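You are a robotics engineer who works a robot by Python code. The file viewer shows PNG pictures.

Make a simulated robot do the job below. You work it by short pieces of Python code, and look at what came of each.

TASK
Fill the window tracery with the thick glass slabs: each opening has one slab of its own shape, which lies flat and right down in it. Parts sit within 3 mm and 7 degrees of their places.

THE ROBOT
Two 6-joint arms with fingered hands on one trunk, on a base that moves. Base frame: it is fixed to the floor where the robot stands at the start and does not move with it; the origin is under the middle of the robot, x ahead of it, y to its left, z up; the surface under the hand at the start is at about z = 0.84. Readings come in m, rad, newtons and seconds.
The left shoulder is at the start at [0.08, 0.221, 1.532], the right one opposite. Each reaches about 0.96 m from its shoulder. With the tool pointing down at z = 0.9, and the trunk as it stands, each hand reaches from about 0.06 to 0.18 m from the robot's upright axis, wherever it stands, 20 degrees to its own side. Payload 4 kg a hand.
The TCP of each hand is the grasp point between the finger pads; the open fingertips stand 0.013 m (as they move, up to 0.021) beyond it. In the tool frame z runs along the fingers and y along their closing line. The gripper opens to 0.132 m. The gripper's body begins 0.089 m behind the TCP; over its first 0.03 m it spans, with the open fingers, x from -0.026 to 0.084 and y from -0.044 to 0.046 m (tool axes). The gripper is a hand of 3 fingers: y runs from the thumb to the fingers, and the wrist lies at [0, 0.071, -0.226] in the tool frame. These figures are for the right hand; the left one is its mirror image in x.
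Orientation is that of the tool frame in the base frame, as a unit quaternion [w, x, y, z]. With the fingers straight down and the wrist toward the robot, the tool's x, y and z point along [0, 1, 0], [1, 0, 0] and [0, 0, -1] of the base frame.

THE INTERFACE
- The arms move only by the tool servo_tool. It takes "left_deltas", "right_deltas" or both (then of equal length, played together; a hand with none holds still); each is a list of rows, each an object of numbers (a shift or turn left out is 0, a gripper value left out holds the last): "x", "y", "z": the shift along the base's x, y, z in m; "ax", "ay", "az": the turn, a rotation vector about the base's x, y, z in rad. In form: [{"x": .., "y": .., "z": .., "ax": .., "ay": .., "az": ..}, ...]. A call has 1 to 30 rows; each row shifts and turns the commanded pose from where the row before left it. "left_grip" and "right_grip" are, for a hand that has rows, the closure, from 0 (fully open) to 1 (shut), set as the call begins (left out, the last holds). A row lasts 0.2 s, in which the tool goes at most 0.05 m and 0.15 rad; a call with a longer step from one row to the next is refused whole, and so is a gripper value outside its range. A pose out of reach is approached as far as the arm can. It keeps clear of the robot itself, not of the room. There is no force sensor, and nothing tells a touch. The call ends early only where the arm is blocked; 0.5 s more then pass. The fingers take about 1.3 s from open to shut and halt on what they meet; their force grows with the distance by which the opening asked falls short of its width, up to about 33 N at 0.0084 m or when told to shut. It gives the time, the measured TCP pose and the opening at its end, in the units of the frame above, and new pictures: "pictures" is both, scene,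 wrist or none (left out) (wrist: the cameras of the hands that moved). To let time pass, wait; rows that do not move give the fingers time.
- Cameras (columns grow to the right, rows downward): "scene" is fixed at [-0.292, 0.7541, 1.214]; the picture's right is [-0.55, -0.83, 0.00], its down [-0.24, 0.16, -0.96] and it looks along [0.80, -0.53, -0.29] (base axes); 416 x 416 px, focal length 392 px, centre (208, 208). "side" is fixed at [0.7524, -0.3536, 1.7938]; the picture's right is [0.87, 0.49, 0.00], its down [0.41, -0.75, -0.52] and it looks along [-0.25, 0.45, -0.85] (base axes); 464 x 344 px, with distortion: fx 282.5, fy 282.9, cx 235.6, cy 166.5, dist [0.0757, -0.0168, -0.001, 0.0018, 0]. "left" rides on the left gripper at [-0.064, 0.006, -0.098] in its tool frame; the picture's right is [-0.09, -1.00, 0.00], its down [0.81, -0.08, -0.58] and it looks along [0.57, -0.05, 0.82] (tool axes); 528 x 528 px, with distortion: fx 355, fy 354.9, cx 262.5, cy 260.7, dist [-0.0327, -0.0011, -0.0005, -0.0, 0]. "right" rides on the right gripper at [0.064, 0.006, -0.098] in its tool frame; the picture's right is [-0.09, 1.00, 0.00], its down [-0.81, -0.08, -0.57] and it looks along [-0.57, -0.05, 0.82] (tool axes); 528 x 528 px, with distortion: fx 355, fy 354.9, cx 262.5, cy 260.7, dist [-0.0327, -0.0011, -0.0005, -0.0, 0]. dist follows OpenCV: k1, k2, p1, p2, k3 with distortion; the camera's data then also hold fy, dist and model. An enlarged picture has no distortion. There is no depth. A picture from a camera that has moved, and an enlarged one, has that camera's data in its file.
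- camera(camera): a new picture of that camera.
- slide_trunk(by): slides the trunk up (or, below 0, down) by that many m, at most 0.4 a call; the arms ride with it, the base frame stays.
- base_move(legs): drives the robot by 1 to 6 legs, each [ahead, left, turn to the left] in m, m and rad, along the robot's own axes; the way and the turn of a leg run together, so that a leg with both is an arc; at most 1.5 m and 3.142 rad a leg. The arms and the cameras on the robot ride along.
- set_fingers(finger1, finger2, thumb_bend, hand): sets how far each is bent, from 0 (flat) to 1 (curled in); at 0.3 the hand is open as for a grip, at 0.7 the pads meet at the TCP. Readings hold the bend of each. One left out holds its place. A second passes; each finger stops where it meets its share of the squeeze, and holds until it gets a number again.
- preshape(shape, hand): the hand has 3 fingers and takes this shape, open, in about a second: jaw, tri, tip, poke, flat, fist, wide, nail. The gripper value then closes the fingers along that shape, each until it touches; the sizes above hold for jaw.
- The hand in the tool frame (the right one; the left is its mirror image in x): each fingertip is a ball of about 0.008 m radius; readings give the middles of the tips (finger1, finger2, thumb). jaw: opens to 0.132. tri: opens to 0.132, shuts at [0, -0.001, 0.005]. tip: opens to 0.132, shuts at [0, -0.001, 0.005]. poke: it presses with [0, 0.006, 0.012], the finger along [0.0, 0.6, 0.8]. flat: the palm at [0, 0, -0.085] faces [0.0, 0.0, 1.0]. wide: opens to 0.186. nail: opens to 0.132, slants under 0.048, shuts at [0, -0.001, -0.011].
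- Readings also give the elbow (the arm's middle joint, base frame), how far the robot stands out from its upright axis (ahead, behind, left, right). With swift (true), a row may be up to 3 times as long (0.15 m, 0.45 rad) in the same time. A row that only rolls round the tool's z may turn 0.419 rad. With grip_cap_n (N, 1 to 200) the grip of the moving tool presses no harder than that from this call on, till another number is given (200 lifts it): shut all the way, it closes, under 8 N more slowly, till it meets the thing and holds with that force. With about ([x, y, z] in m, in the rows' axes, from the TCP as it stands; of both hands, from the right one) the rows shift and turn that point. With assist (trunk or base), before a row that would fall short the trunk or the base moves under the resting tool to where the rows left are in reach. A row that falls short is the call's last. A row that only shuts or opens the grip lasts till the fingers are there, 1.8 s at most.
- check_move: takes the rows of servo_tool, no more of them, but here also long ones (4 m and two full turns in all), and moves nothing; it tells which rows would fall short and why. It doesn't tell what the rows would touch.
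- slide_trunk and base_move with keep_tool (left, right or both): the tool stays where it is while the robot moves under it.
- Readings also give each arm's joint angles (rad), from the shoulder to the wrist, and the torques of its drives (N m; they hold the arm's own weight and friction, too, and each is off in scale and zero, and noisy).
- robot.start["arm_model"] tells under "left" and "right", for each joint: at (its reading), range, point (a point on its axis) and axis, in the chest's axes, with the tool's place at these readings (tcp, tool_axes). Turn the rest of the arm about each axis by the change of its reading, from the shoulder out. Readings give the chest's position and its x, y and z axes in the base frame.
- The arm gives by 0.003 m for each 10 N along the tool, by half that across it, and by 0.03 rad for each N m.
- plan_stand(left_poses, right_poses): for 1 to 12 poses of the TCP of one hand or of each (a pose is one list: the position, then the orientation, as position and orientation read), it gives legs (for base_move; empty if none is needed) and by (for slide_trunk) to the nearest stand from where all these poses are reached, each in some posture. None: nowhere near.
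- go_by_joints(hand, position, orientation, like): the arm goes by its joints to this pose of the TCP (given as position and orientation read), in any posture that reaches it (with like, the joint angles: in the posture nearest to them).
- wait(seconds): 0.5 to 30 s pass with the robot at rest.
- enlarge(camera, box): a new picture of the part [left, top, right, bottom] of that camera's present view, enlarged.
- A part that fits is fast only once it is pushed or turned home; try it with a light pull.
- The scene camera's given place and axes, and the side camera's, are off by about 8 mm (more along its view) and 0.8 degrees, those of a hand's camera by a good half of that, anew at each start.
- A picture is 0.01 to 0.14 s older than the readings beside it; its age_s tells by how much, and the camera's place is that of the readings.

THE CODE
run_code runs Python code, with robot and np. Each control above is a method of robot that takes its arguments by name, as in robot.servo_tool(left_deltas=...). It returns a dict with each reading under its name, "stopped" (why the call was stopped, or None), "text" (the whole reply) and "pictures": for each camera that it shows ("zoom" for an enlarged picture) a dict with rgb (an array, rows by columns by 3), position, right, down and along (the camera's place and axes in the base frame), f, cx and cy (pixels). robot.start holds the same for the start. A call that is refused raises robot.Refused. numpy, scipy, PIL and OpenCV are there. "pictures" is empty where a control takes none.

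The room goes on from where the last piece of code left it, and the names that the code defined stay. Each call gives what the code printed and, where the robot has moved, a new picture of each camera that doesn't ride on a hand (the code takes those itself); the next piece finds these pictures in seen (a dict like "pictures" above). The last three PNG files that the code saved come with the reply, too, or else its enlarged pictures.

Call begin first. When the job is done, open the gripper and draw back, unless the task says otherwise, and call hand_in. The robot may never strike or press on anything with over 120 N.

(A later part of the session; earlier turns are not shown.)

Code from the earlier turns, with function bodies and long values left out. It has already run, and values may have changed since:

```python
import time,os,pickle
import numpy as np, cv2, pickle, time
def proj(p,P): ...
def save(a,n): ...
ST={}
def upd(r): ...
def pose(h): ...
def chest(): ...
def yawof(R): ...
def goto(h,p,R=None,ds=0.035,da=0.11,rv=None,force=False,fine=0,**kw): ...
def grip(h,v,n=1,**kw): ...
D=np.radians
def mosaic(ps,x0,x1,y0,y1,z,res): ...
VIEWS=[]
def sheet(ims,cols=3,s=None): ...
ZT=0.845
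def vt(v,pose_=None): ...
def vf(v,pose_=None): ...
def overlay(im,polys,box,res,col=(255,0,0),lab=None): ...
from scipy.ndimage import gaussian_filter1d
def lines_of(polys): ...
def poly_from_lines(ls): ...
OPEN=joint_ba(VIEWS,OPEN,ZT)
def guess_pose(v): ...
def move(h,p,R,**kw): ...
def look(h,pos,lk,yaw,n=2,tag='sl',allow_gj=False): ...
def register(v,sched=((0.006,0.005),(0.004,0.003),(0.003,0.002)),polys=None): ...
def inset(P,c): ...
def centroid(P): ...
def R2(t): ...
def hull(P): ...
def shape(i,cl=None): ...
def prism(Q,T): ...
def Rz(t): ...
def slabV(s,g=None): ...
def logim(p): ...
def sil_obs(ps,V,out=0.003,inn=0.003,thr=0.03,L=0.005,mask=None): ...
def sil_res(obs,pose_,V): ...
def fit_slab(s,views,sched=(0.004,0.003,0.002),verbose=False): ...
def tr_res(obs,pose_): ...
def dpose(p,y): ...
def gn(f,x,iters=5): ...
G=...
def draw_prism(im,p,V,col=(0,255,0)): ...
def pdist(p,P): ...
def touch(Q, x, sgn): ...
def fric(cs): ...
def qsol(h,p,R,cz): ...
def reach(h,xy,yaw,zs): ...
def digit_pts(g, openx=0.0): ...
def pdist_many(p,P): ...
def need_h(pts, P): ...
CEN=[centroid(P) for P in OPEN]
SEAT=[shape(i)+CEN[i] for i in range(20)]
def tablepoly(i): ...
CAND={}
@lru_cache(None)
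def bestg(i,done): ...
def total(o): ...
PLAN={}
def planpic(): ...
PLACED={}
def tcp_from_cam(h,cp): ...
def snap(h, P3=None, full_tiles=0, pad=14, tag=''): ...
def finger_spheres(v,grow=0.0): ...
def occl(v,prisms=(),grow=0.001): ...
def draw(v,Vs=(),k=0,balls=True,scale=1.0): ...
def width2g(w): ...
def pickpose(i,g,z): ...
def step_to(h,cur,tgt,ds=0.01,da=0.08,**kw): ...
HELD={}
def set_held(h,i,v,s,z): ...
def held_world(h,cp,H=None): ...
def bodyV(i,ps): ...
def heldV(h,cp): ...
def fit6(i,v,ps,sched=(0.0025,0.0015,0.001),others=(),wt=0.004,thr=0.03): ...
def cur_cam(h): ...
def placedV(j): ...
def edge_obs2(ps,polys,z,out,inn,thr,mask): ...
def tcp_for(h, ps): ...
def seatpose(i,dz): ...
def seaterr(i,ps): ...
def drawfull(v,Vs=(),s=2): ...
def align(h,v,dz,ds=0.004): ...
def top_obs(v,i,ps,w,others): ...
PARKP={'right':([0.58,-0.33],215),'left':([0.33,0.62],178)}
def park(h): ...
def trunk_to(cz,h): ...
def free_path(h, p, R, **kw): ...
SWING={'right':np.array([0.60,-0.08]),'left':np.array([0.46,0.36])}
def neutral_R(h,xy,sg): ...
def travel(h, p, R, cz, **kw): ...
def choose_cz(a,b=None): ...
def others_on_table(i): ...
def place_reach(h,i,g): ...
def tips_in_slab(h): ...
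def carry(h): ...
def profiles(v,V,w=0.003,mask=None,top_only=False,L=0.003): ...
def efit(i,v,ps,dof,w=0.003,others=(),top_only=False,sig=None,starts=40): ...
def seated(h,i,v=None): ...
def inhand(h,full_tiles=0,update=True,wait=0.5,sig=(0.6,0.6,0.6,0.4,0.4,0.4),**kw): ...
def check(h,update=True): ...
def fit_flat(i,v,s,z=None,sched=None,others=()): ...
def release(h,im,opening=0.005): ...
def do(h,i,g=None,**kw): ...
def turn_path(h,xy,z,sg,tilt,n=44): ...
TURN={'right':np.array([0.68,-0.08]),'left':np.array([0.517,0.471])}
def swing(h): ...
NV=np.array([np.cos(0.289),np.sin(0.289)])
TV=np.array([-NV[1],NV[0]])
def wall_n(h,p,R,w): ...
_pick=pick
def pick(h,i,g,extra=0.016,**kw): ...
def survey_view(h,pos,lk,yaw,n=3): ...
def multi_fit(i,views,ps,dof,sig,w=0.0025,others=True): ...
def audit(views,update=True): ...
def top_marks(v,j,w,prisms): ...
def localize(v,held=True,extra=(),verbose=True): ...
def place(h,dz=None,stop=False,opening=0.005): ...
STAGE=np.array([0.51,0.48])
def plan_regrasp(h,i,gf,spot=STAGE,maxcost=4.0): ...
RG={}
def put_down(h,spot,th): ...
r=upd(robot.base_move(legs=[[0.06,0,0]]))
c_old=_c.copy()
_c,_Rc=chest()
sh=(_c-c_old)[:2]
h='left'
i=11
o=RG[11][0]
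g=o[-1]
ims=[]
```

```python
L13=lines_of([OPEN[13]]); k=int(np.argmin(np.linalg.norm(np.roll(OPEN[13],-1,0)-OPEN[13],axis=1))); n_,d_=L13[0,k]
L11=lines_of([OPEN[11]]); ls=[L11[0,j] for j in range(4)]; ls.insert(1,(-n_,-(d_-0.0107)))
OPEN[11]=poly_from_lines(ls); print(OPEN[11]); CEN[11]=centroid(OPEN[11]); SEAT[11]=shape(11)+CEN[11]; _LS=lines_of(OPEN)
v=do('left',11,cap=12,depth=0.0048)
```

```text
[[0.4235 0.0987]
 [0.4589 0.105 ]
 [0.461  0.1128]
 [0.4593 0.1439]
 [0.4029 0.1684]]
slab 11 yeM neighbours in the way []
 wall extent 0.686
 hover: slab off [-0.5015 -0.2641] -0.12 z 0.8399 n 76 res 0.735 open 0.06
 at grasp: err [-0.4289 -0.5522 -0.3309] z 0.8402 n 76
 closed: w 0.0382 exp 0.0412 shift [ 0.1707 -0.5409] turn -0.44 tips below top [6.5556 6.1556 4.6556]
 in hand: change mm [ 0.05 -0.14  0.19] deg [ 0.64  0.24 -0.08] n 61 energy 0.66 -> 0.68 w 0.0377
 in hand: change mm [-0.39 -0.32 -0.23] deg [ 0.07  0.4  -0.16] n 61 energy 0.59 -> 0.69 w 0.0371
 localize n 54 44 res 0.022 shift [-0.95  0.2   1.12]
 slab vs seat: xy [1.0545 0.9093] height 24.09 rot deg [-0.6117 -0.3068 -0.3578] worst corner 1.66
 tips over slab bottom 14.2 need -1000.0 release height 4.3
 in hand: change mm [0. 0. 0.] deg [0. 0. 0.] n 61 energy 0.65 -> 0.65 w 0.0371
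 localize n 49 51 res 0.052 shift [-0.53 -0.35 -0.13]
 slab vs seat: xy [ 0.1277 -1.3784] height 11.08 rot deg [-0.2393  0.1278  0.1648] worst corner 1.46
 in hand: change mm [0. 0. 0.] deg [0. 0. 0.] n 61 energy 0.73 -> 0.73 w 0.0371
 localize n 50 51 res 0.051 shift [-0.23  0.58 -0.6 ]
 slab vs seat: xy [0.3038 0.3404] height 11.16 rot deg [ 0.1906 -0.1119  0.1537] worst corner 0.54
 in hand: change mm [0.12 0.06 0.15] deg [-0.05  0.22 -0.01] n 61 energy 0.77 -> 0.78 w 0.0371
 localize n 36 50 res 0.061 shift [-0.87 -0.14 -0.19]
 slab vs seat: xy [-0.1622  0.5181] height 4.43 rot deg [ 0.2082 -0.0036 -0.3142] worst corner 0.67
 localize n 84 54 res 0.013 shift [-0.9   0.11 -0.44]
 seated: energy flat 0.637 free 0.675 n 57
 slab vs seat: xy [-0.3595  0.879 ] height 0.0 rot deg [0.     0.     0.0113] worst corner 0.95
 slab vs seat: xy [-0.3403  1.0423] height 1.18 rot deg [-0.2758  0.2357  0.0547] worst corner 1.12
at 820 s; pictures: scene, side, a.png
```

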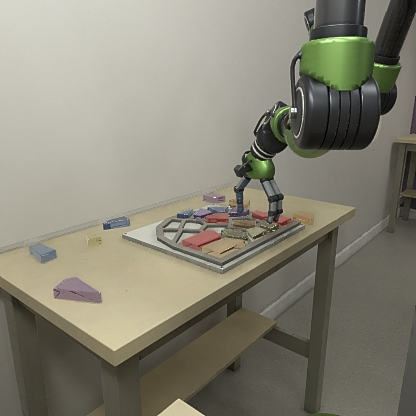

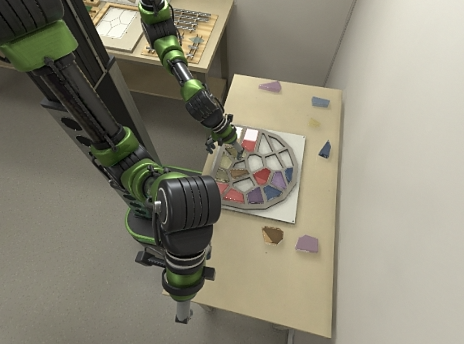

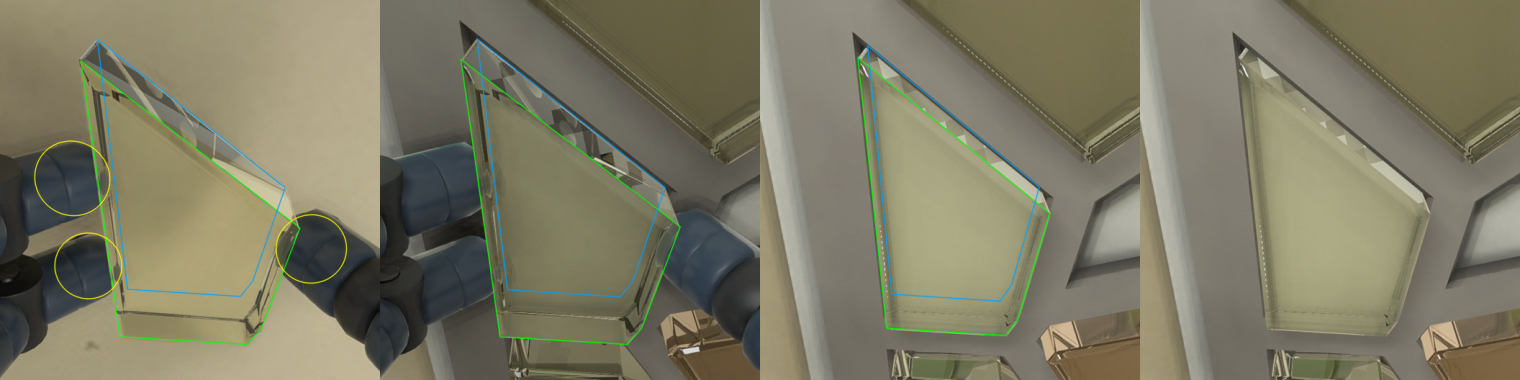

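```python
v=do('left',4,cap=12,depth=0.0045)
```

```text
slab 4 blG neighbours in the way []
 wall extent 0.82
 hover: slab off [-0.1057  1.6156] -0.07 z 0.8404 n 75 res 0.99 open 0.0524
 at grasp: err [-0.1954 -0.4045  0.3001] z 0.8411 n 72
 closed: w 0.0298 exp 0.0336 shift [-0.2658  0.1097] turn 0.01 tips below top [5.7188 5.2188 3.9188]
 in hand: change mm [ 0.05 -0.23  0.39] deg [0.97 0.63 0.28] n 58 energy 0.95 -> 0.99 w 0.0298
 in hand: change mm [ 0.04 -0.28  0.08] deg [-0.07  1.32  0.27] n 59 energy 0.69 -> 0.89 w 0.0307
 localize n 36 22 res 0.045 shift [-0.08 -0.52  0.13]
 slab vs seat: xy [-0.9113  0.028 ] height 25.18 rot deg [-1.2714 -0.5788 -0.3121] worst corner 1.19
 tips over slab bottom 14.4 need -1000.0 release height 4.1
 in hand: change mm [0. 0. 0.] deg [0. 0. 0.] n 59 energy 0.98 -> 0.98 w 0.0307
 localize n 31 24 res 0.016 shift [-0.78 -1.07 -0.19]
 slab vs seat: xy [0.5546 0.7577] height 10.37 rot deg [ 0.3128 -0.1653  0.1811] worst corner 1.16
 in hand: change mm [0. 0. 0.] deg [0. 0. 0.] n 59 energy 0.98 -> 0.98 w 0.0307
 localize n 33 26 res 0.019 shift [-1.28 -0.5   0.11]
 slab vs seat: xy [-0.0276 -0.044 ] height 11.16 rot deg [-0.1719 -0.2561 -0.2196] worst corner 0.31
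 in hand: change mm [0. 0. 0.] deg [0. 0. 0.] n 59 energy 1.0 -> 1.0 w 0.0307
 localize n 29 23 res 0.015 shift [ 0.1  -0.35  0.3 ]
 slab vs seat: xy [-0.0209 -0.4857] height 4.05 rot deg [0.0325 0.3427 0.2573] worst corner 0.71
 localize n 60 9 res 0.016 shift [-0.1  -0.61  0.21]
 seated: energy flat 1.048 free 1.056 n 62
 slab vs seat: xy [-0.0721  0.2739] height 0.0 rot deg [0.     0.     0.3114] worst corner 0.52
 slab vs seat: xy [-0.0721  0.2739] height 0.0 rot deg [0.     0.     0.3114] worst corner 0.52
at 851 s; pictures: scene, side, a.png
```

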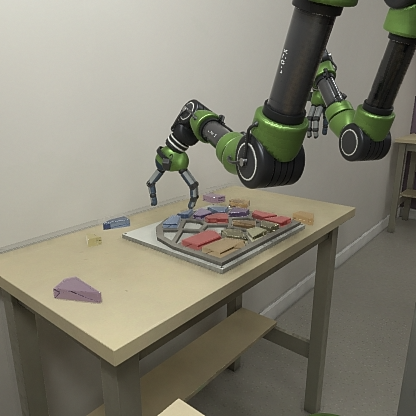

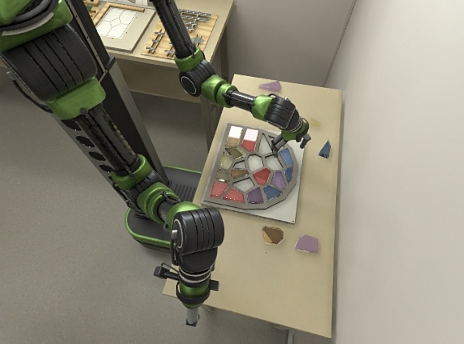

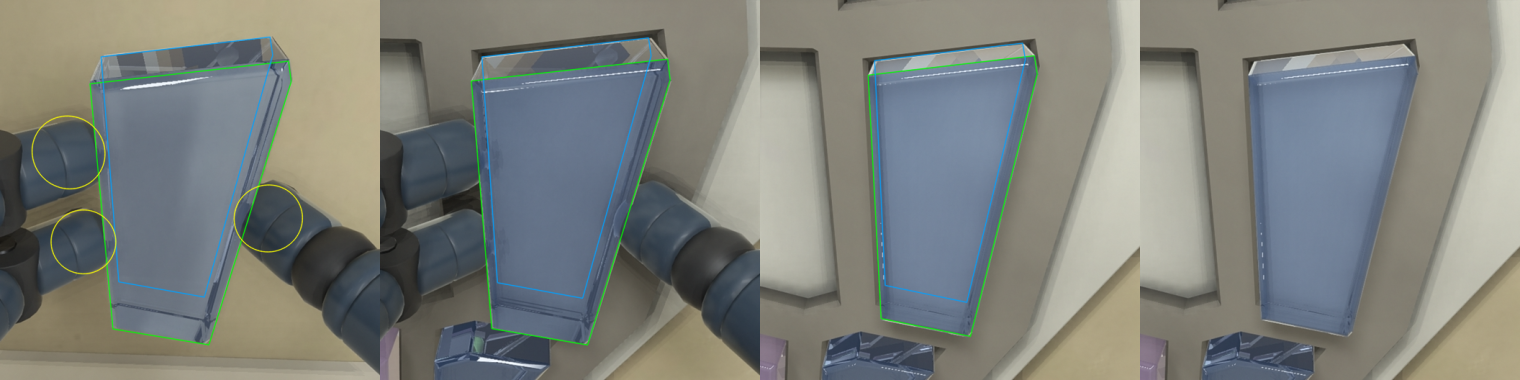

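```python
def options(i,hs=('left','right'),extra=0.012,n=8):
    out=[]; f=lambda r:{k:(a[0],round(float(a[1]),2)) for k,a in r.items()}; byph={}
    for g in CAND[i]: byph.setdefault(g['ph'],g)
    for g in sorted(byph.values(),key=lambda g:g['cost']):
        p,R=pickpose(i,g,0.86)
        for hh in hs:
            a=reach(hh,p[:2],yawof(R),(0.86,0.92))
            if not a: continue
            b=place_reach(hh,i,g)
            if not b: continue
            ba=max(a.items(),key=lambda k:k[1][1]); bb=max(b.items(),key=lambda k:k[1][1])
            if len(out)<n: print(len(out),hh,'ph',g['ph'],'cost %.1f fa %.0f w %.0f dy %.0f mg %.0f s %.0f'%(g['cost'],g['fa'],g['w']*1e3,g['dy']*1e3,g['mg']*1e3,g['s']*1e3),'wall %.3f'%wall_n(hh,p,R,g['w']+abs(g['dy'])+extra),f(dict([ba])),f(dict([bb])),{j:np.round(np.array(b_)*1e3).tolist() for j,b_ in g['blk'].items() if j in PLACED})
            out.append((hh,g))
    return out
OP3=options(3)
```

```text
0 left ph 234 cost 1.4 fa 13 w 30 dy 2 mg 18 s 0 wall 0.891 {1.44: (1, 0.08)} {1.56: (-1, 0.8)} {}
1 left ph 231 cost 2.4 fa 18 w 31 dy 1 mg 19 s 0 wall 0.893 {1.44: (1, 0.15)} {1.56: (-1, 0.83)} {}
2 left ph 228 cost 3.9 fa 23 w 31 dy -0 mg 20 s 0 wall 0.897 {1.44: (1, 0.22)} {1.56: (-1, 0.86)} {}
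at 851 s; pictures: none, as the robot has not moved
```

```python
vs=[v for v in VIEWS if v['tag']=='sl']
va=min(vs,key=lambda v:np.linalg.norm(v['pose'][0][:2]-[0.76,-0.06])); pl=robot.start['pictures']['left']
def nz_profile(p,z,t0,t1):
    ns=np.arange(0.85,0.96,0.0005); ts=np.linspace(t0,t1,20)
    P=ns[:,None,None]*np.r_[NV,0]+ts[None,:,None]*np.r_[TV,0]+[0,0,z]; uv=proj(p,P).astype(np.float32)
    assert uv.min()>0 and uv.max()<528,(uv.min(),uv.max())
    return ns,cv2.remap(p['rgb'],uv[...,0],uv[...,1],cv2.INTER_CUBIC).astype(float).mean((1,2))
ims=[]
for p,t0,t1 in((vf(va),-1.0,-0.92),(pl,0.7,0.8)):
    try:
        ns,pr=nz_profile(p,0.0,t0,t1); gq=gaussian_filter1d(pr,1.5,order=1); k=[j for j in range(1,len(gq)-1) if abs(gq[j])>0.5 and abs(gq[j])>=abs(gq[j-1]) and abs(gq[j])>abs(gq[j+1])]
        print(p['position'][:2]@NV,p['position'][2],[(round(ns[j],4),round(gq[j],1)) for j in k])
    except AssertionError as e: print(e)
save(sheet([va['full']['rgb'],pl['rgb']],2),'a.png')
```

```text
0.70725487641485 1.1147782900496301 []
0.5247696303059561 1.098 [(np.float64(0.8755), np.float64(-1.0)), (np.float64(0.886), np.float64(-1.3)), (np.float64(0.8925), np.float64(2.1)), (np.float64(0.922), np.float64(1.5)), (np.float64(0.9375), np.float64(-3.0)), (np.float64(0.947), np.float64(0.6))]
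at 851 s; pictures: a.png
```

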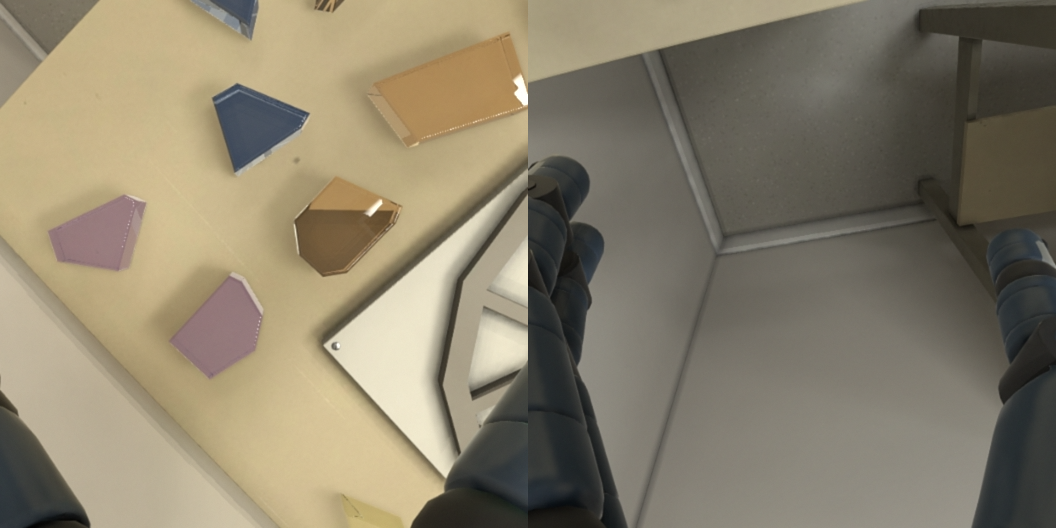

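```python
h='left'; i=3; g=OP3[0][1]; PLAN[3]=g
def pick(h,i,g,extra=0.016,**kw):
    p,R=pickpose(i,g,0.86); w=g['w']+abs(g['dy'])+extra; n=wall_n(h,p,R,w); print(' wall extent',round(n,3)); assert n<0.893
    if ST[h+'_shape']!='jaw': upd(robot.preshape(shape='jaw',hand=h))
    grip(h,width2g(w))
    if n>0.86:
        # come in from the front, already turned
        a=reach(h,p[:2],yawof(R),(0.86,0.92)); cz=choose_cz(a,kw.get('place_reach'))
        travel(h,np.r_[p[:2]-0.05*NV,0.92],R,cz)
    return _pick(h,i,g,extra=extra,**kw)
v=pick(h,i,g,extra=0.012,depth=0.0048,cap=12)
```

```text
wall extent 0.891
 hover: slab off [0.2818 0.273 ] -0.11 z 0.8404 n 70 res 1.27 open 0.0449
 at grasp: err [ 0.3114 -0.3986  0.1285] z 0.841 n 69
 closed: w 0.0268 exp 0.0303 shift [ 0.8581 -0.5666] turn -0.43 tips below top [5.6911 6.6911 5.8911]
 in hand: change mm [ 0.11 -0.25  0.15] deg [ 0.73 -0.48 -0.03] n 56 energy 1.0 -> 1.04 w 0.0268
at 882 s; pictures: scene, side, a.png
```

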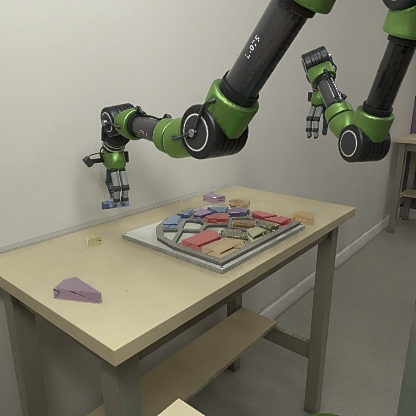

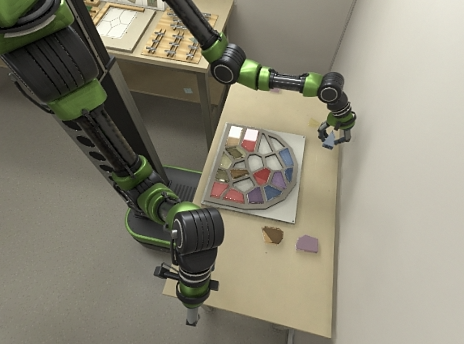

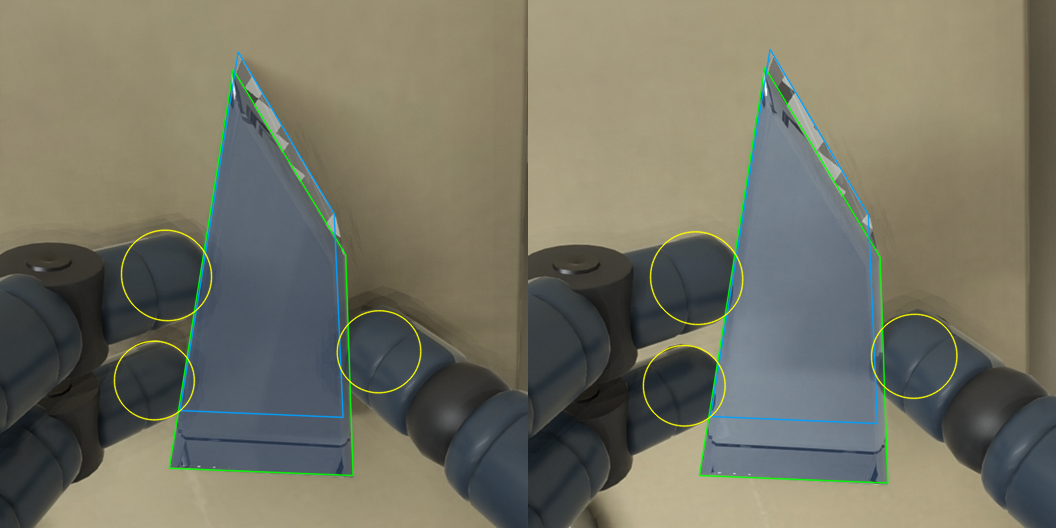

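```python
p=pose(h)[0]; goto(h,np.r_[p[:2]-0.07*NV,0.925],ds=0.025)
v=place(h,stop=True); os.remove('b.png')
for cap in (6,3):
    grip(h,1.0,n=3,grip_cap_n=cap); print('cap',cap,ST['left_width'],ST['left_fingertips']); v=check(h)
v=release(h,draw(v,[heldV(h,v['pose'])],balls=False))
```

```text
in hand: change mm [ 0.75 -0.18  0.76] deg [0.23 0.06 0.27] n 56 energy 0.82 -> 0.98 w 0.0246
 localize n 62 18 res 0.015 shift [-0.69 -0.53 -0.6 ]
 slab vs seat: xy [ 0.351  -0.8345] height 24.37 rot deg [-0.05   -0.2151 -0.4676] worst corner 1.19
 tips over slab bottom 14.3 need -1000.0 release height 4.2
 in hand: change mm [0. 0. 0.] deg [0. 0. 0.] n 56 energy 1.03 -> 1.03 w 0.0246
 localize n 51 18 res 0.016 shift [-0.97 -0.84  0.23]
 slab vs seat: xy [0.7507 0.0094] height 10.79 rot deg [ 0.0687 -0.2356  0.0076] worst corner 1.03
 in hand: change mm [ 0.02 -0.01  0.17] deg [ 0.01 -0.03 -0.01] n 56 energy 1.07 -> 1.07 w 0.0246
 localize n 55 19 res 0.014 shift [-0.87  0.32 -0.59]
 slab vs seat: xy [-0.4694 -0.3884] height 10.93 rot deg [-0.3898  0.179   0.0023] worst corner 0.77
 in hand: change mm [0. 0. 0.] deg [0. 0. 0.] n 56 energy 1.08 -> 1.08 w 0.0246
 localize n 54 15 res 0.016 shift [-0.48 -0.85 -0.8 ]
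 slab vs seat: xy [-0.1164  0.3729] height 3.95 rot deg [ 0.0411 -0.0925 -0.0018] worst corner 0.56
cap 6 0.0269 [[-0.0122, 0.0197, 0.0036], [0.0119, 0.023, 0.0055], [0.0, -0.0215, 0.0039]]
 in hand: change mm [ 0.01 -0.4   0.09] deg [ 0.28 -0.14  0.01] n 57 energy 0.7 -> 1.05 w 0.027
 localize n 54 16 res 0.018 shift [-0.54 -0.85 -0.8 ]
 slab vs seat: xy [0.1636 0.6835] height 3.91 rot deg [ 0.3498 -0.1445 -0.0039] worst corner 0.86
cap 3 0.027 [[-0.0115, 0.0208, 0.0051], [0.0119, 0.023, 0.0055], [0.0, -0.0227, 0.0045]]
 in hand: change mm [-0.06  0.11  0.22] deg [-0.49 -0.36 -0.1 ] n 59 energy 0.99 -> 1.04 w 0.0273
 localize n 54 15 res 0.017 shift [-0.52 -0.84 -0.77]
 slab vs seat: xy [0.187  0.6904] height 3.94 rot deg [ 0.3445 -0.1481 -0.0094] worst corner 0.87
 localize n 100 19 res 0.008 shift [ 0.1  -0.79 -0.29]
 seated: energy flat 1.086 free 1.105 n 59
 slab vs seat: xy [1.1058 0.3531] height 0.0 rot deg [0.     0.     0.2927] worst corner 1.38
 slab vs seat: xy [0.676  0.6143] height 0.74 rot deg [0.5658 0.9215 0.2342] worst corner 1.15
at 915 s; pictures: scene, side, a.png
```

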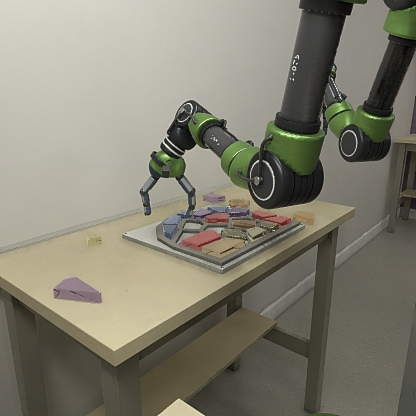

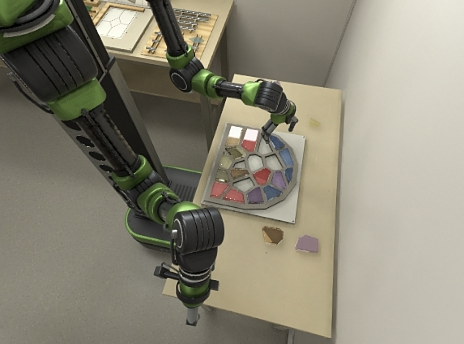

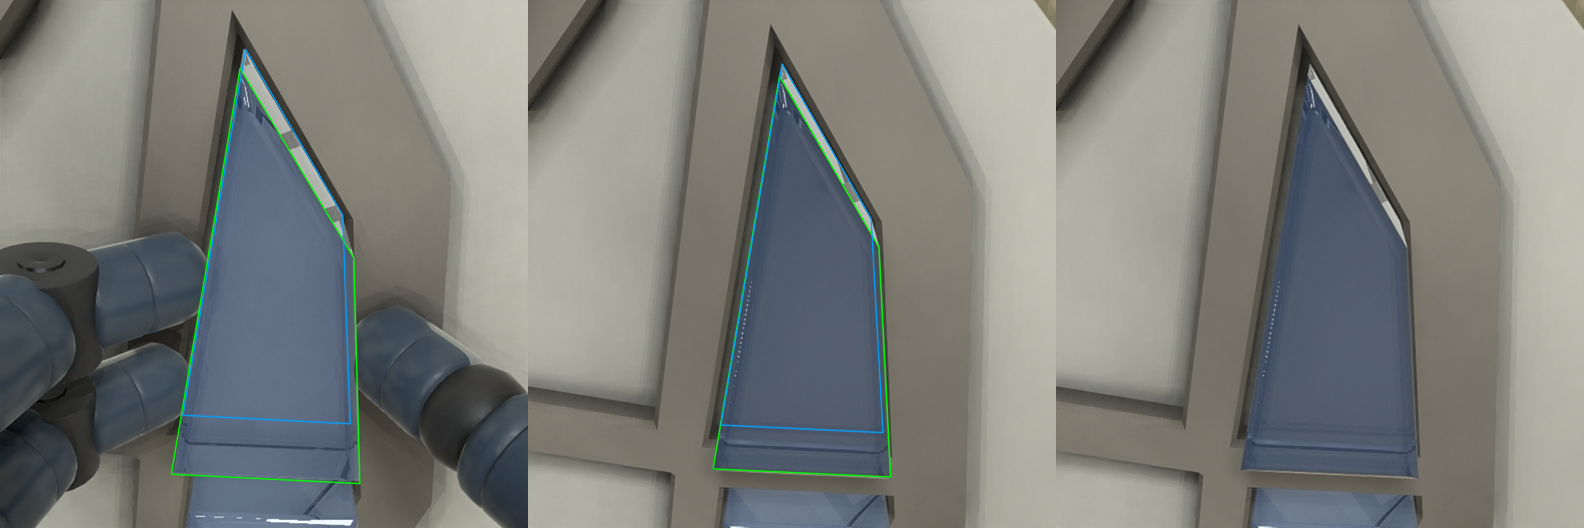

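```python
park('left')
for i in (9,5,15): print(i); globals()['OP%d'%i]=options(i,('right',),n=7)
v=do('right',9,cap=14,depth=0.0048)
```

```text
9
0 right ph 219 cost 0.0 fa 2 w 54 dy 1 mg 10 s 0 wall 0.709 {1.56: (-1, 0.52)} {1.56: (-1, 0.09)} {}
1 right ph 216 cost 0.0 fa 2 w 54 dy -1 mg 8 s 0 wall 0.708 {1.56: (-1, 0.49)} {1.56: (-1, 0.17)} {}
2 right ph 213 cost 0.3 fa 6 w 54 dy -2 mg 6 s 0 wall 0.707 {1.56: (-1, 0.46)} {1.56: (-1, 0.25)} {}
3 right ph 318 cost 0.8 fa 10 w 67 dy -4 mg 7 s 0 wall 0.758 {1.56: (1, 0.36)} {1.56: (1, 0.37)} {1: [-1000.0, 7.0], 8: [7.0, -1000.0]}
4 right ph 210 cost 0.9 fa 10 w 54 dy -3 mg 7 s -2 wall 0.706 {1.56: (-1, 0.43)} {1.56: (-1, 0.32)} {}
5 right ph 315 cost 1.4 fa 12 w 67 dy -5 mg 9 s 0 wall 0.758 {1.56: (1, 0.29)} {1.56: (1, 0.4)} {1: [-1000.0, 7.0], 8: [7.0, -1000.0]}
6 right ph 321 cost 1.4 fa 13 w 66 dy -2 mg 7 s -2 wall 0.757 {1.56: (1, 0.44)} {1.56: (1, 0.34)} {1: [-1000.0, 7.0], 8: [7.0, -1000.0]}
5
0 right ph 237 cost 0.8 fa 7 w 49 dy 0 mg 8 s -2 wall 0.826 {1.44: (-1, 0.46)} {1.56: (1, 0.19)} {4: [-1000.0, 7.0], 8: [7.0, -1000.0]}
1 right ph 234 cost 1.1 fa 6 w 48 dy -1 mg 8 s -4 wall 0.823 {1.44: (-1, 0.43)} {1.56: (1, 0.12)} {4: [-1000.0, 7.0], 8: [7.0, -1000.0]}
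2 right ph 240 cost 1.1 fa 10 w 49 dy 2 mg 8 s 0 wall 0.829 {1.44: (-1, 0.49)} {1.56: (1, 0.26)} {4: [-1000.0, 7.0], 8: [7.0, -1000.0]}
3 right ph 324 cost 1.4 fa 4 w 69 dy 4 mg 5 s -6 wall 0.873 {1.5: (1, 0.17)} {1.56: (1, 0.39)} {6: [7.0, -1000.0], 7: [7.0, -1000.0]}
4 right ph 321 cost 1.7 fa 1 w 69 dy 3 mg 5 s -8 wall 0.873 {1.5: (1, 0.1)} {1.56: (1, 0.42)} {6: [7.0, -1000.0], 7: [7.0, -1000.0]}
5 right ph 327 cost 1.8 fa 8 w 69 dy 5 mg 5 s -4 wall 0.874 {1.5: (1, 0.24)} {1.56: (1, 0.36)} {6: [7.0, -1000.0], 7: [7.0, -1000.0]}
6 right ph 243 cost 1.9 fa 14 w 50 dy 3 mg 8 s 2 wall 0.832 {1.44: (-1, 0.52)} {1.56: (1, 0.33)} {4: [-1000.0, 7.0], 8: [7.0, -1000.0]}
15
0 right ph 147 cost 0.5 fa 7 w 45 dy 3 mg 12 s 0 wall 0.474 {1.56: (-1, 0.31)} {1.56: (-1, 0.56)} {13: [7.0, -1000.0], 17: [-1000.0, 7.0]}
1 right ph 144 cost 0.9 fa 11 w 45 dy 2 mg 10 s 0 wall 0.475 {1.56: (-1, 0.27)} {1.56: (-1, 0.53)} {13: [7.0, -1000.0], 17: [-1000.0, 7.0]}
2 right ph 327 cost 1.1 fa 7 w 44 dy -3 mg 6 s -6 wall 0.543 {1.56: (1, 0.26)} {1.56: (1, 0.12)} {13: [-1000.0, 7.0], 17: [7.0, -1000.0]}
3 right ph 150 cost 1.1 fa 11 w 45 dy 4 mg 13 s 0 wall 0.472 {1.56: (-1, 0.34)} {1.56: (-1, 0.59)} {13: [7.0, -1000.0], 17: [-1000.0, 7.0]}
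4 right ph 330 cost 1.3 fa 11 w 44 dy -2 mg 7 s -6 wall 0.543 {1.56: (1, 0.22)} {1.56: (1, 0.1)} {13: [-1000.0, 7.0], 17: [7.0, -1000.0]}
5 right ph 141 cost 1.7 fa 15 w 45 dy 0 mg 8 s 0 wall 0.478 {1.56: (-1, 0.24)} {1.56: (-1, 0.49)} {13: [7.0, -1000.0], 17: [-1000.0, 7.0]}
6 right ph 324 cost 1.9 fa 11 w 43 dy -4 mg 6 s -8 wall 0.546 {1.56: (1, 0.29)} {1.56: (1, 0.15)} {13: [-1000.0, 7.0], 17: [7.0, -1000.0]}
slab 9 brH neighbours in the way []
 wall extent 0.708
 hover: slab off [0.5366 0.2579] 0.04 z 0.84 n 87 res 0.979 open 0.0697
 at grasp: err [0.0166 0.4588 0.4476] z 0.8405 n 84
 closed: w 0.0489 exp 0.0538 shift [0.0345 0.3328] turn -0.31 tips below top [6.1248 4.4248 4.1248]
 in hand: change mm [-0.26  0.13  0.39] deg [ 0.44 -0.91 -0.04] n 70 energy 0.75 -> 0.82 w 0.0489
 in hand: change mm [ 0.28  0.05 -0.56] deg [-0.25  0.24  0.16] n 66 energy 0.82 -> 0.88 w 0.0489
 localize n 70 63 res 0.018 shift [-0.66 -0.47 -0.26]
 slab vs seat: xy [-0.7499 -1.3569] height 25.33 rot deg [-0.2084  0.0435  0.1471] worst corner 1.71
 tips over slab bottom 13.9 need -1000.0 release height 4.6
 in hand: change mm [-0.13  0.02  0.06] deg [-0.01 -0.24  0.04] n 66 energy 0.92 -> 0.93 w 0.0489
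 localize n 68 62 res 0.019 shift [-0.08  0.83  0.33]
 slab vs seat: xy [0.6883 0.5984] height 10.91 rot deg [-0.0321 -0.1242 -0.2534] worst corner 1.12
 in hand: change mm [-0.15  0.01  0.1 ] deg [ 0.01 -0.26  0.04] n 66 energy 0.93 -> 0.94 w 0.0489
 localize n 66 62 res 0.022 shift [-0.08 -0.05 -0.23]
 slab vs seat: xy [ 0.2174 -0.0964] height 10.7 rot deg [-0.0594 -0.1348 -0.2574] worst corner 0.43
 in hand: change mm [-0.14  0.05  0.07] deg [-0.02 -0.27  0.01] n 66 energy 0.95 -> 0.97 w 0.0489
 localize n 56 55 res 0.024 shift [-0.71 -0.66 -0.43]
 slab vs seat: xy [-0.4189  0.1946] height 5.15 rot deg [-0.1197 -0.1027  0.2553] worst corner 0.66
 localize n 113 59 res 0.004 shift [-0.44 -1.48  0.18]
 seated: energy flat 0.988 free 0.974 n 65
 slab vs seat: xy [-0.1146  0.6044] height 0.0 rot deg [0.     0.     0.6076] worst corner 1.01
 slab vs seat: xy [-0.2461  0.5776] height -0.02 rot deg [-0.1129  0.4957  0.5449] worst corner 0.99
at 949 s; pictures: scene, side, a.png
```

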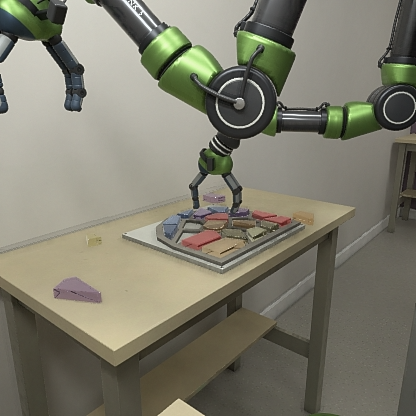

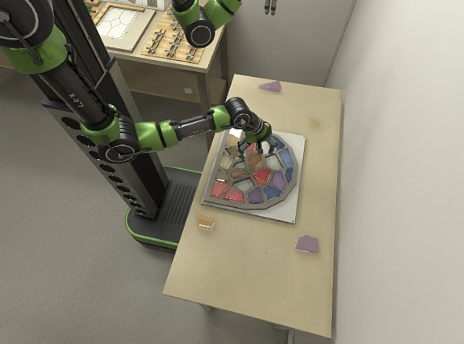

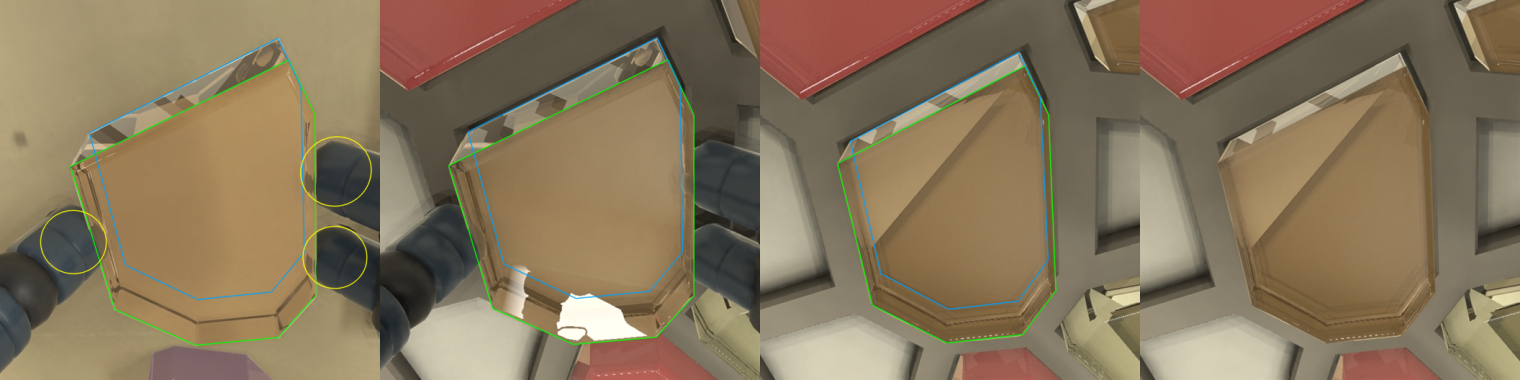

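```python
def tight(h,ease=6):
    i=HELD[h]['i']; carry(h)
    p,R=tcp_for(h,seatpose(i,0.024)); goto(h,p,R,ds=0.01)
    v=inhand(h,full_tiles=1,sig=(1,1,1,0.6,0.6,0.6)); localize(v); v['err']=seaterr(i,held_world(h,v['pose'])); assert v['err']<0.0035
    align(h,v,0.0125); grip(h,1.0,n=2,grip_cap_n=ease); v=check(h)
    for k in range(4):
        if v['err']<0.0007: break
        align(h,v,0.0115); v=check(h)
    assert v['err']<0.0011
    hb=tips_in_slab(h)[:,2]; dz=G['T']+0.0042-hb[:2].mean(); print(' tips',hb*1e3,'aim',dz*1e3)
    align(h,v,dz,0.002); v=check(h)
    save(drawfull(v,[heldV(h,v['pose'])]),'a.png'); return v
h='right'; i=15; g=OP15[0][1]; PLAN[15]=g
pick(h,i,g,place_reach=place_reach(h,i,g),cap=12,depth=0.003); os.replace('a.png','b.png')
v=tight(h)
```

```text
wall extent 0.474
 hover: slab off [ 0.7261 -0.0589] 0.02 z 0.8408 n 82 res 0.867 open 0.0637
 at grasp: err [ 0.3045  0.3325 -0.3198] z 0.8406 n 82
 closed: w 0.0405 exp 0.0451 shift [0.4734 0.1952] turn -0.01 tips below top [3.5514 3.8514 2.9514]
 in hand: change mm [-0.25 -0.03  0.17] deg [ 0.27 -1.04  0.02] n 68 energy 0.71 -> 0.78 w 0.0403
 in hand: change mm [ 0.14 -0.24 -0.53] deg [ 0.25 -0.12  0.18] n 67 energy 0.84 -> 0.96 w 0.0404
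 localize n 41 71 res 0.038 shift [-0.65  0.48  0.4 ]
 slab vs seat: xy [-0.6671 -1.6099] height 24.47 rot deg [-0.1476 -0.3569  0.2881] worst corner 1.93
 in hand: change mm [ 0.13 -0.19  0.3 ] deg [-0.51  0.31  0.1 ] n 68 energy 0.65 -> 0.97 w 0.0406
 localize n 39 84 res 0.041 shift [-0.16  0.65  0.88]
 slab vs seat: xy [0.1087 0.9199] height 12.41 rot deg [-0.0012  0.7193 -0.2214] worst corner 1.17
 in hand: change mm [0. 0. 0.] deg [0. 0. 0.] n 68 energy 1.04 -> 1.04 w 0.0406
 localize n 40 83 res 0.04 shift [-0.03  1.02  0.4 ]
 slab vs seat: xy [0.0705 0.2031] height 11.37 rot deg [ 0.0588  0.0895 -0.2433] worst corner 0.46
 tips [16.29   16.1576 17.0607] aim 8.085925460509586
 in hand: change mm [0. 0. 0.] deg [0. 0. 0.] n 68 energy 1.05 -> 1.05 w 0.0406
 localize n 39 88 res 0.046 shift [0.49 0.53 0.08]
 slab vs seat: xy [ 0.1044 -0.7034] height 8.0 rot deg [-0.2695 -0.2909  0.2606] worst corner 0.95
at 972 s; pictures: scene, side, b.png, a.png
```

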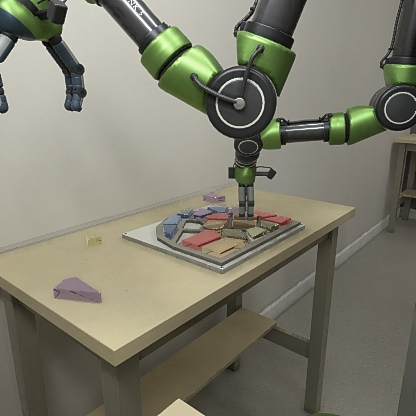

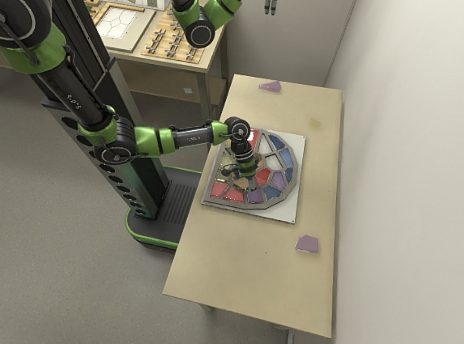

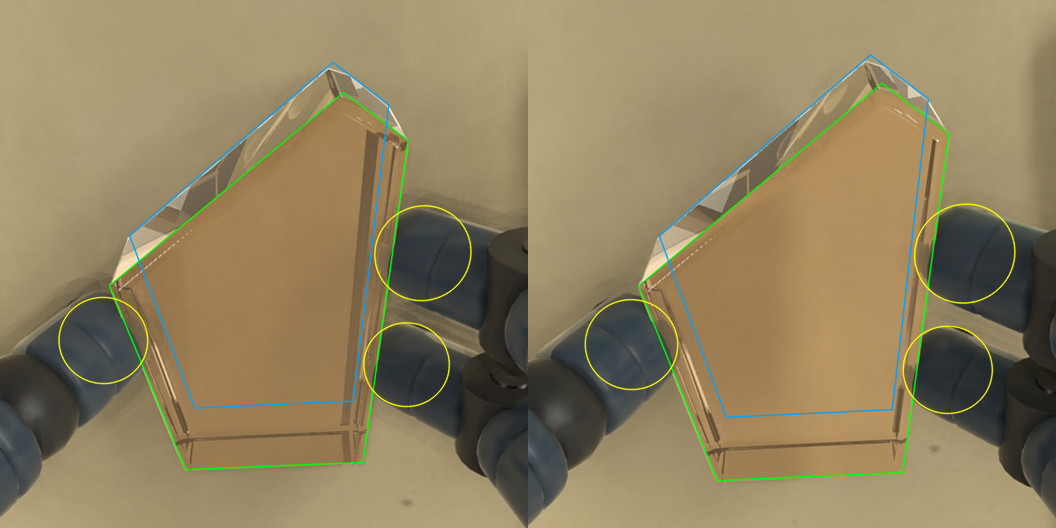

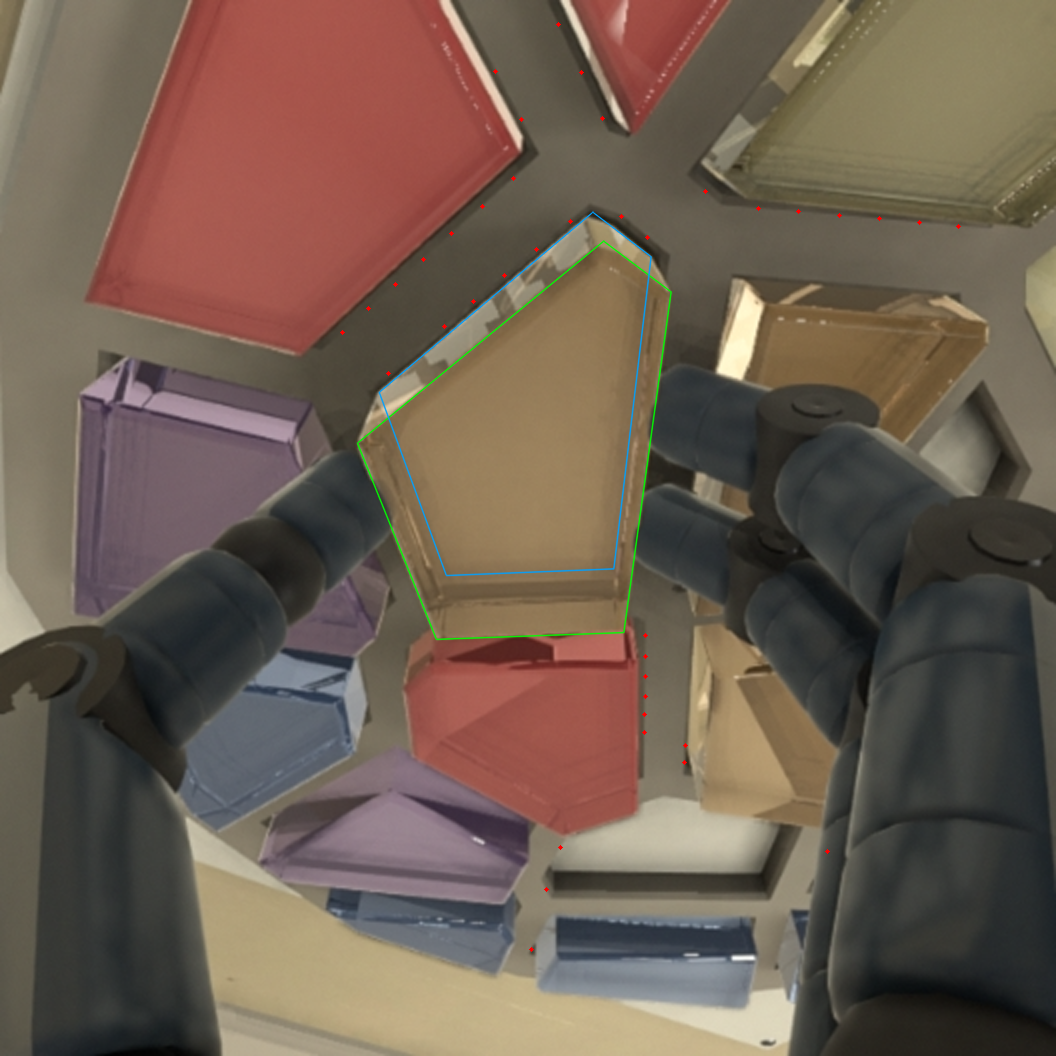

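```python
align(h,v,0.0065,0.002); v=check(h)
assert v['err']<0.0012
v=release(h,draw(v,[heldV(h,v['pose'])],balls=False),opening=0.003)
```

```text
in hand: change mm [0. 0. 0.] deg [0. 0. 0.] n 69 energy 1.05 -> 1.05 w 0.0407
 localize n 38 85 res 0.045 shift [-0.41  0.74 -0.21]
 slab vs seat: xy [-0.0646 -0.4824] height 6.96 rot deg [-0.0303  0.1129 -0.2357] worst corner 0.68
 localize n 63 100 res 0.049 shift [0.04 0.12 0.58]
 seated: energy flat 0.87 free 0.882 n 63
 slab vs seat: xy [-0.0419 -0.4483] height 0.0 rot deg [ 0.      0.     -0.5266] worst corner 0.81
 slab vs seat: xy [-0.0419 -0.4483] height 0.0 rot deg [ 0.      0.     -0.5266] worst corner 0.81
at 978 s; pictures: scene, side, a.png
```

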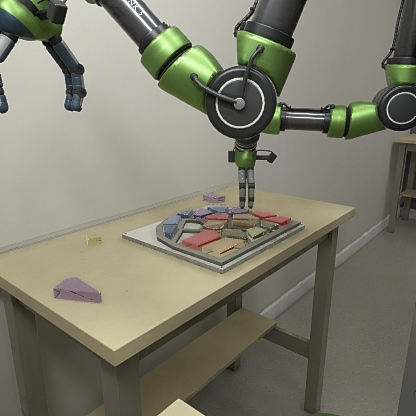

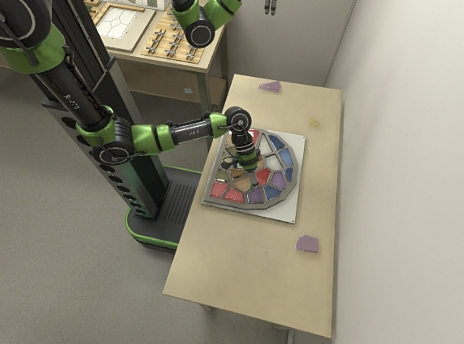

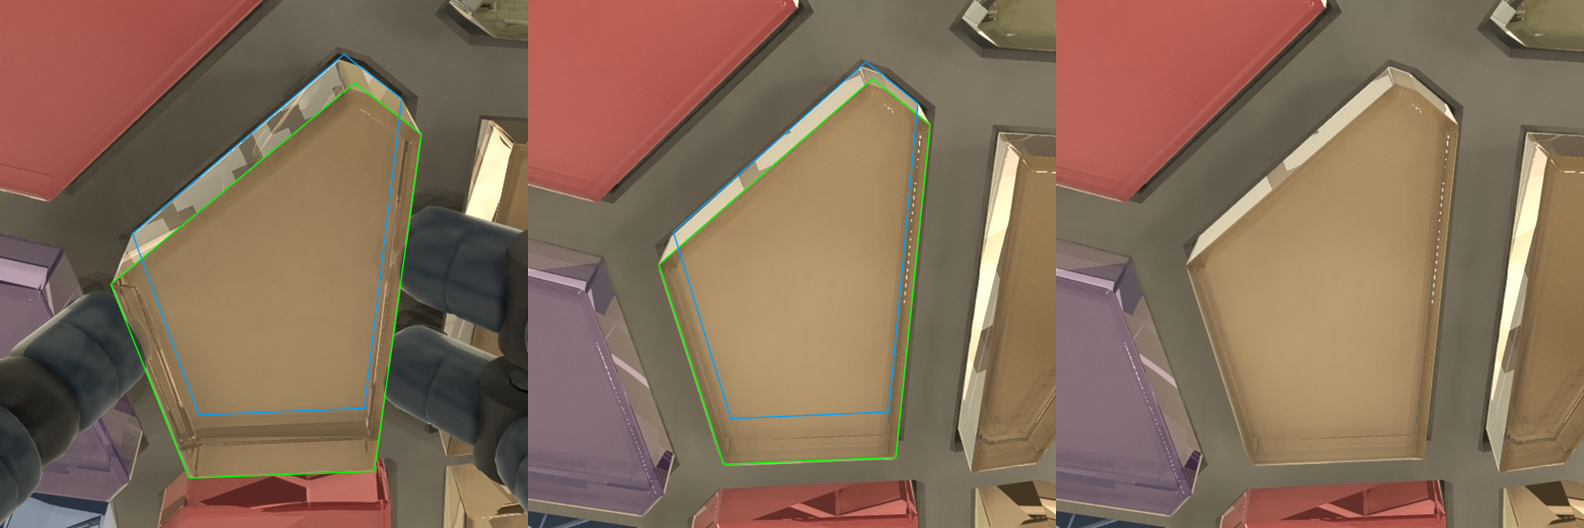

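```python
h='right'; i=5; g=OP5[3][1]; PLAN[5]=g
pick(h,i,g,place_reach=place_reach(h,i,g),cap=14,depth=0.0035); os.replace('a.png','b.png')
v=tight(h,ease=8)
```

```text
wall extent 0.875
 hover: slab off [ 1.2907 -0.2759] 0.18 z 0.8408 n 91 res 0.799 open 0.089
 at grasp: err [-0.182  -0.4802 -0.0959] z 0.8406 n 91
 closed: w 0.0634 exp 0.0688 shift [ 0.1896 -0.372 ] turn 0.27 tips below top [3.55 4.65 2.85]
 in hand: change mm [-0.05  0.14  0.47] deg [-0.1  -0.09 -0.16] n 77 energy 0.74 -> 0.87 w 0.0634
 in hand: change mm [-0.6  -0.12  0.57] deg [-0.16 -0.16 -0.01] n 78 energy 0.9 -> 0.91 w 0.0634
 localize n 58 82 res 0.048 shift [-0.3  -0.17  0.19]
 slab vs seat: xy [ 1.4219 -1.3424] height 25.2 rot deg [ 0.2061 -0.1693 -0.0017] worst corner 2.08
 in hand: change mm [ 0.22 -0.36 -0.01] deg [-0.27  0.53 -0.09] n 78 energy 0.84 -> 0.95 w 0.0641
 localize n 62 86 res 0.049 shift [-0.27 -0.14 -0.  ]
 slab vs seat: xy [ 0.231 -0.06 ] height 11.11 rot deg [ 0.4912 -0.6581  0.0864] worst corner 0.39
 tips [16.4092 15.734  16.8988] aim 8.238139966699274
 in hand: change mm [0. 0. 0.] deg [0. 0. 0.] n 78 energy 0.96 -> 0.96 w 0.0641
 localize n 59 88 res 0.045 shift [ 0.54 -0.03  0.03]
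 slab vs seat: xy [0.0999 0.3053] height 8.48 rot deg [-0.0909  0.3004  0.1196] worst corner 0.47
at 1014 s; pictures: scene, side, b.png, a.png
```

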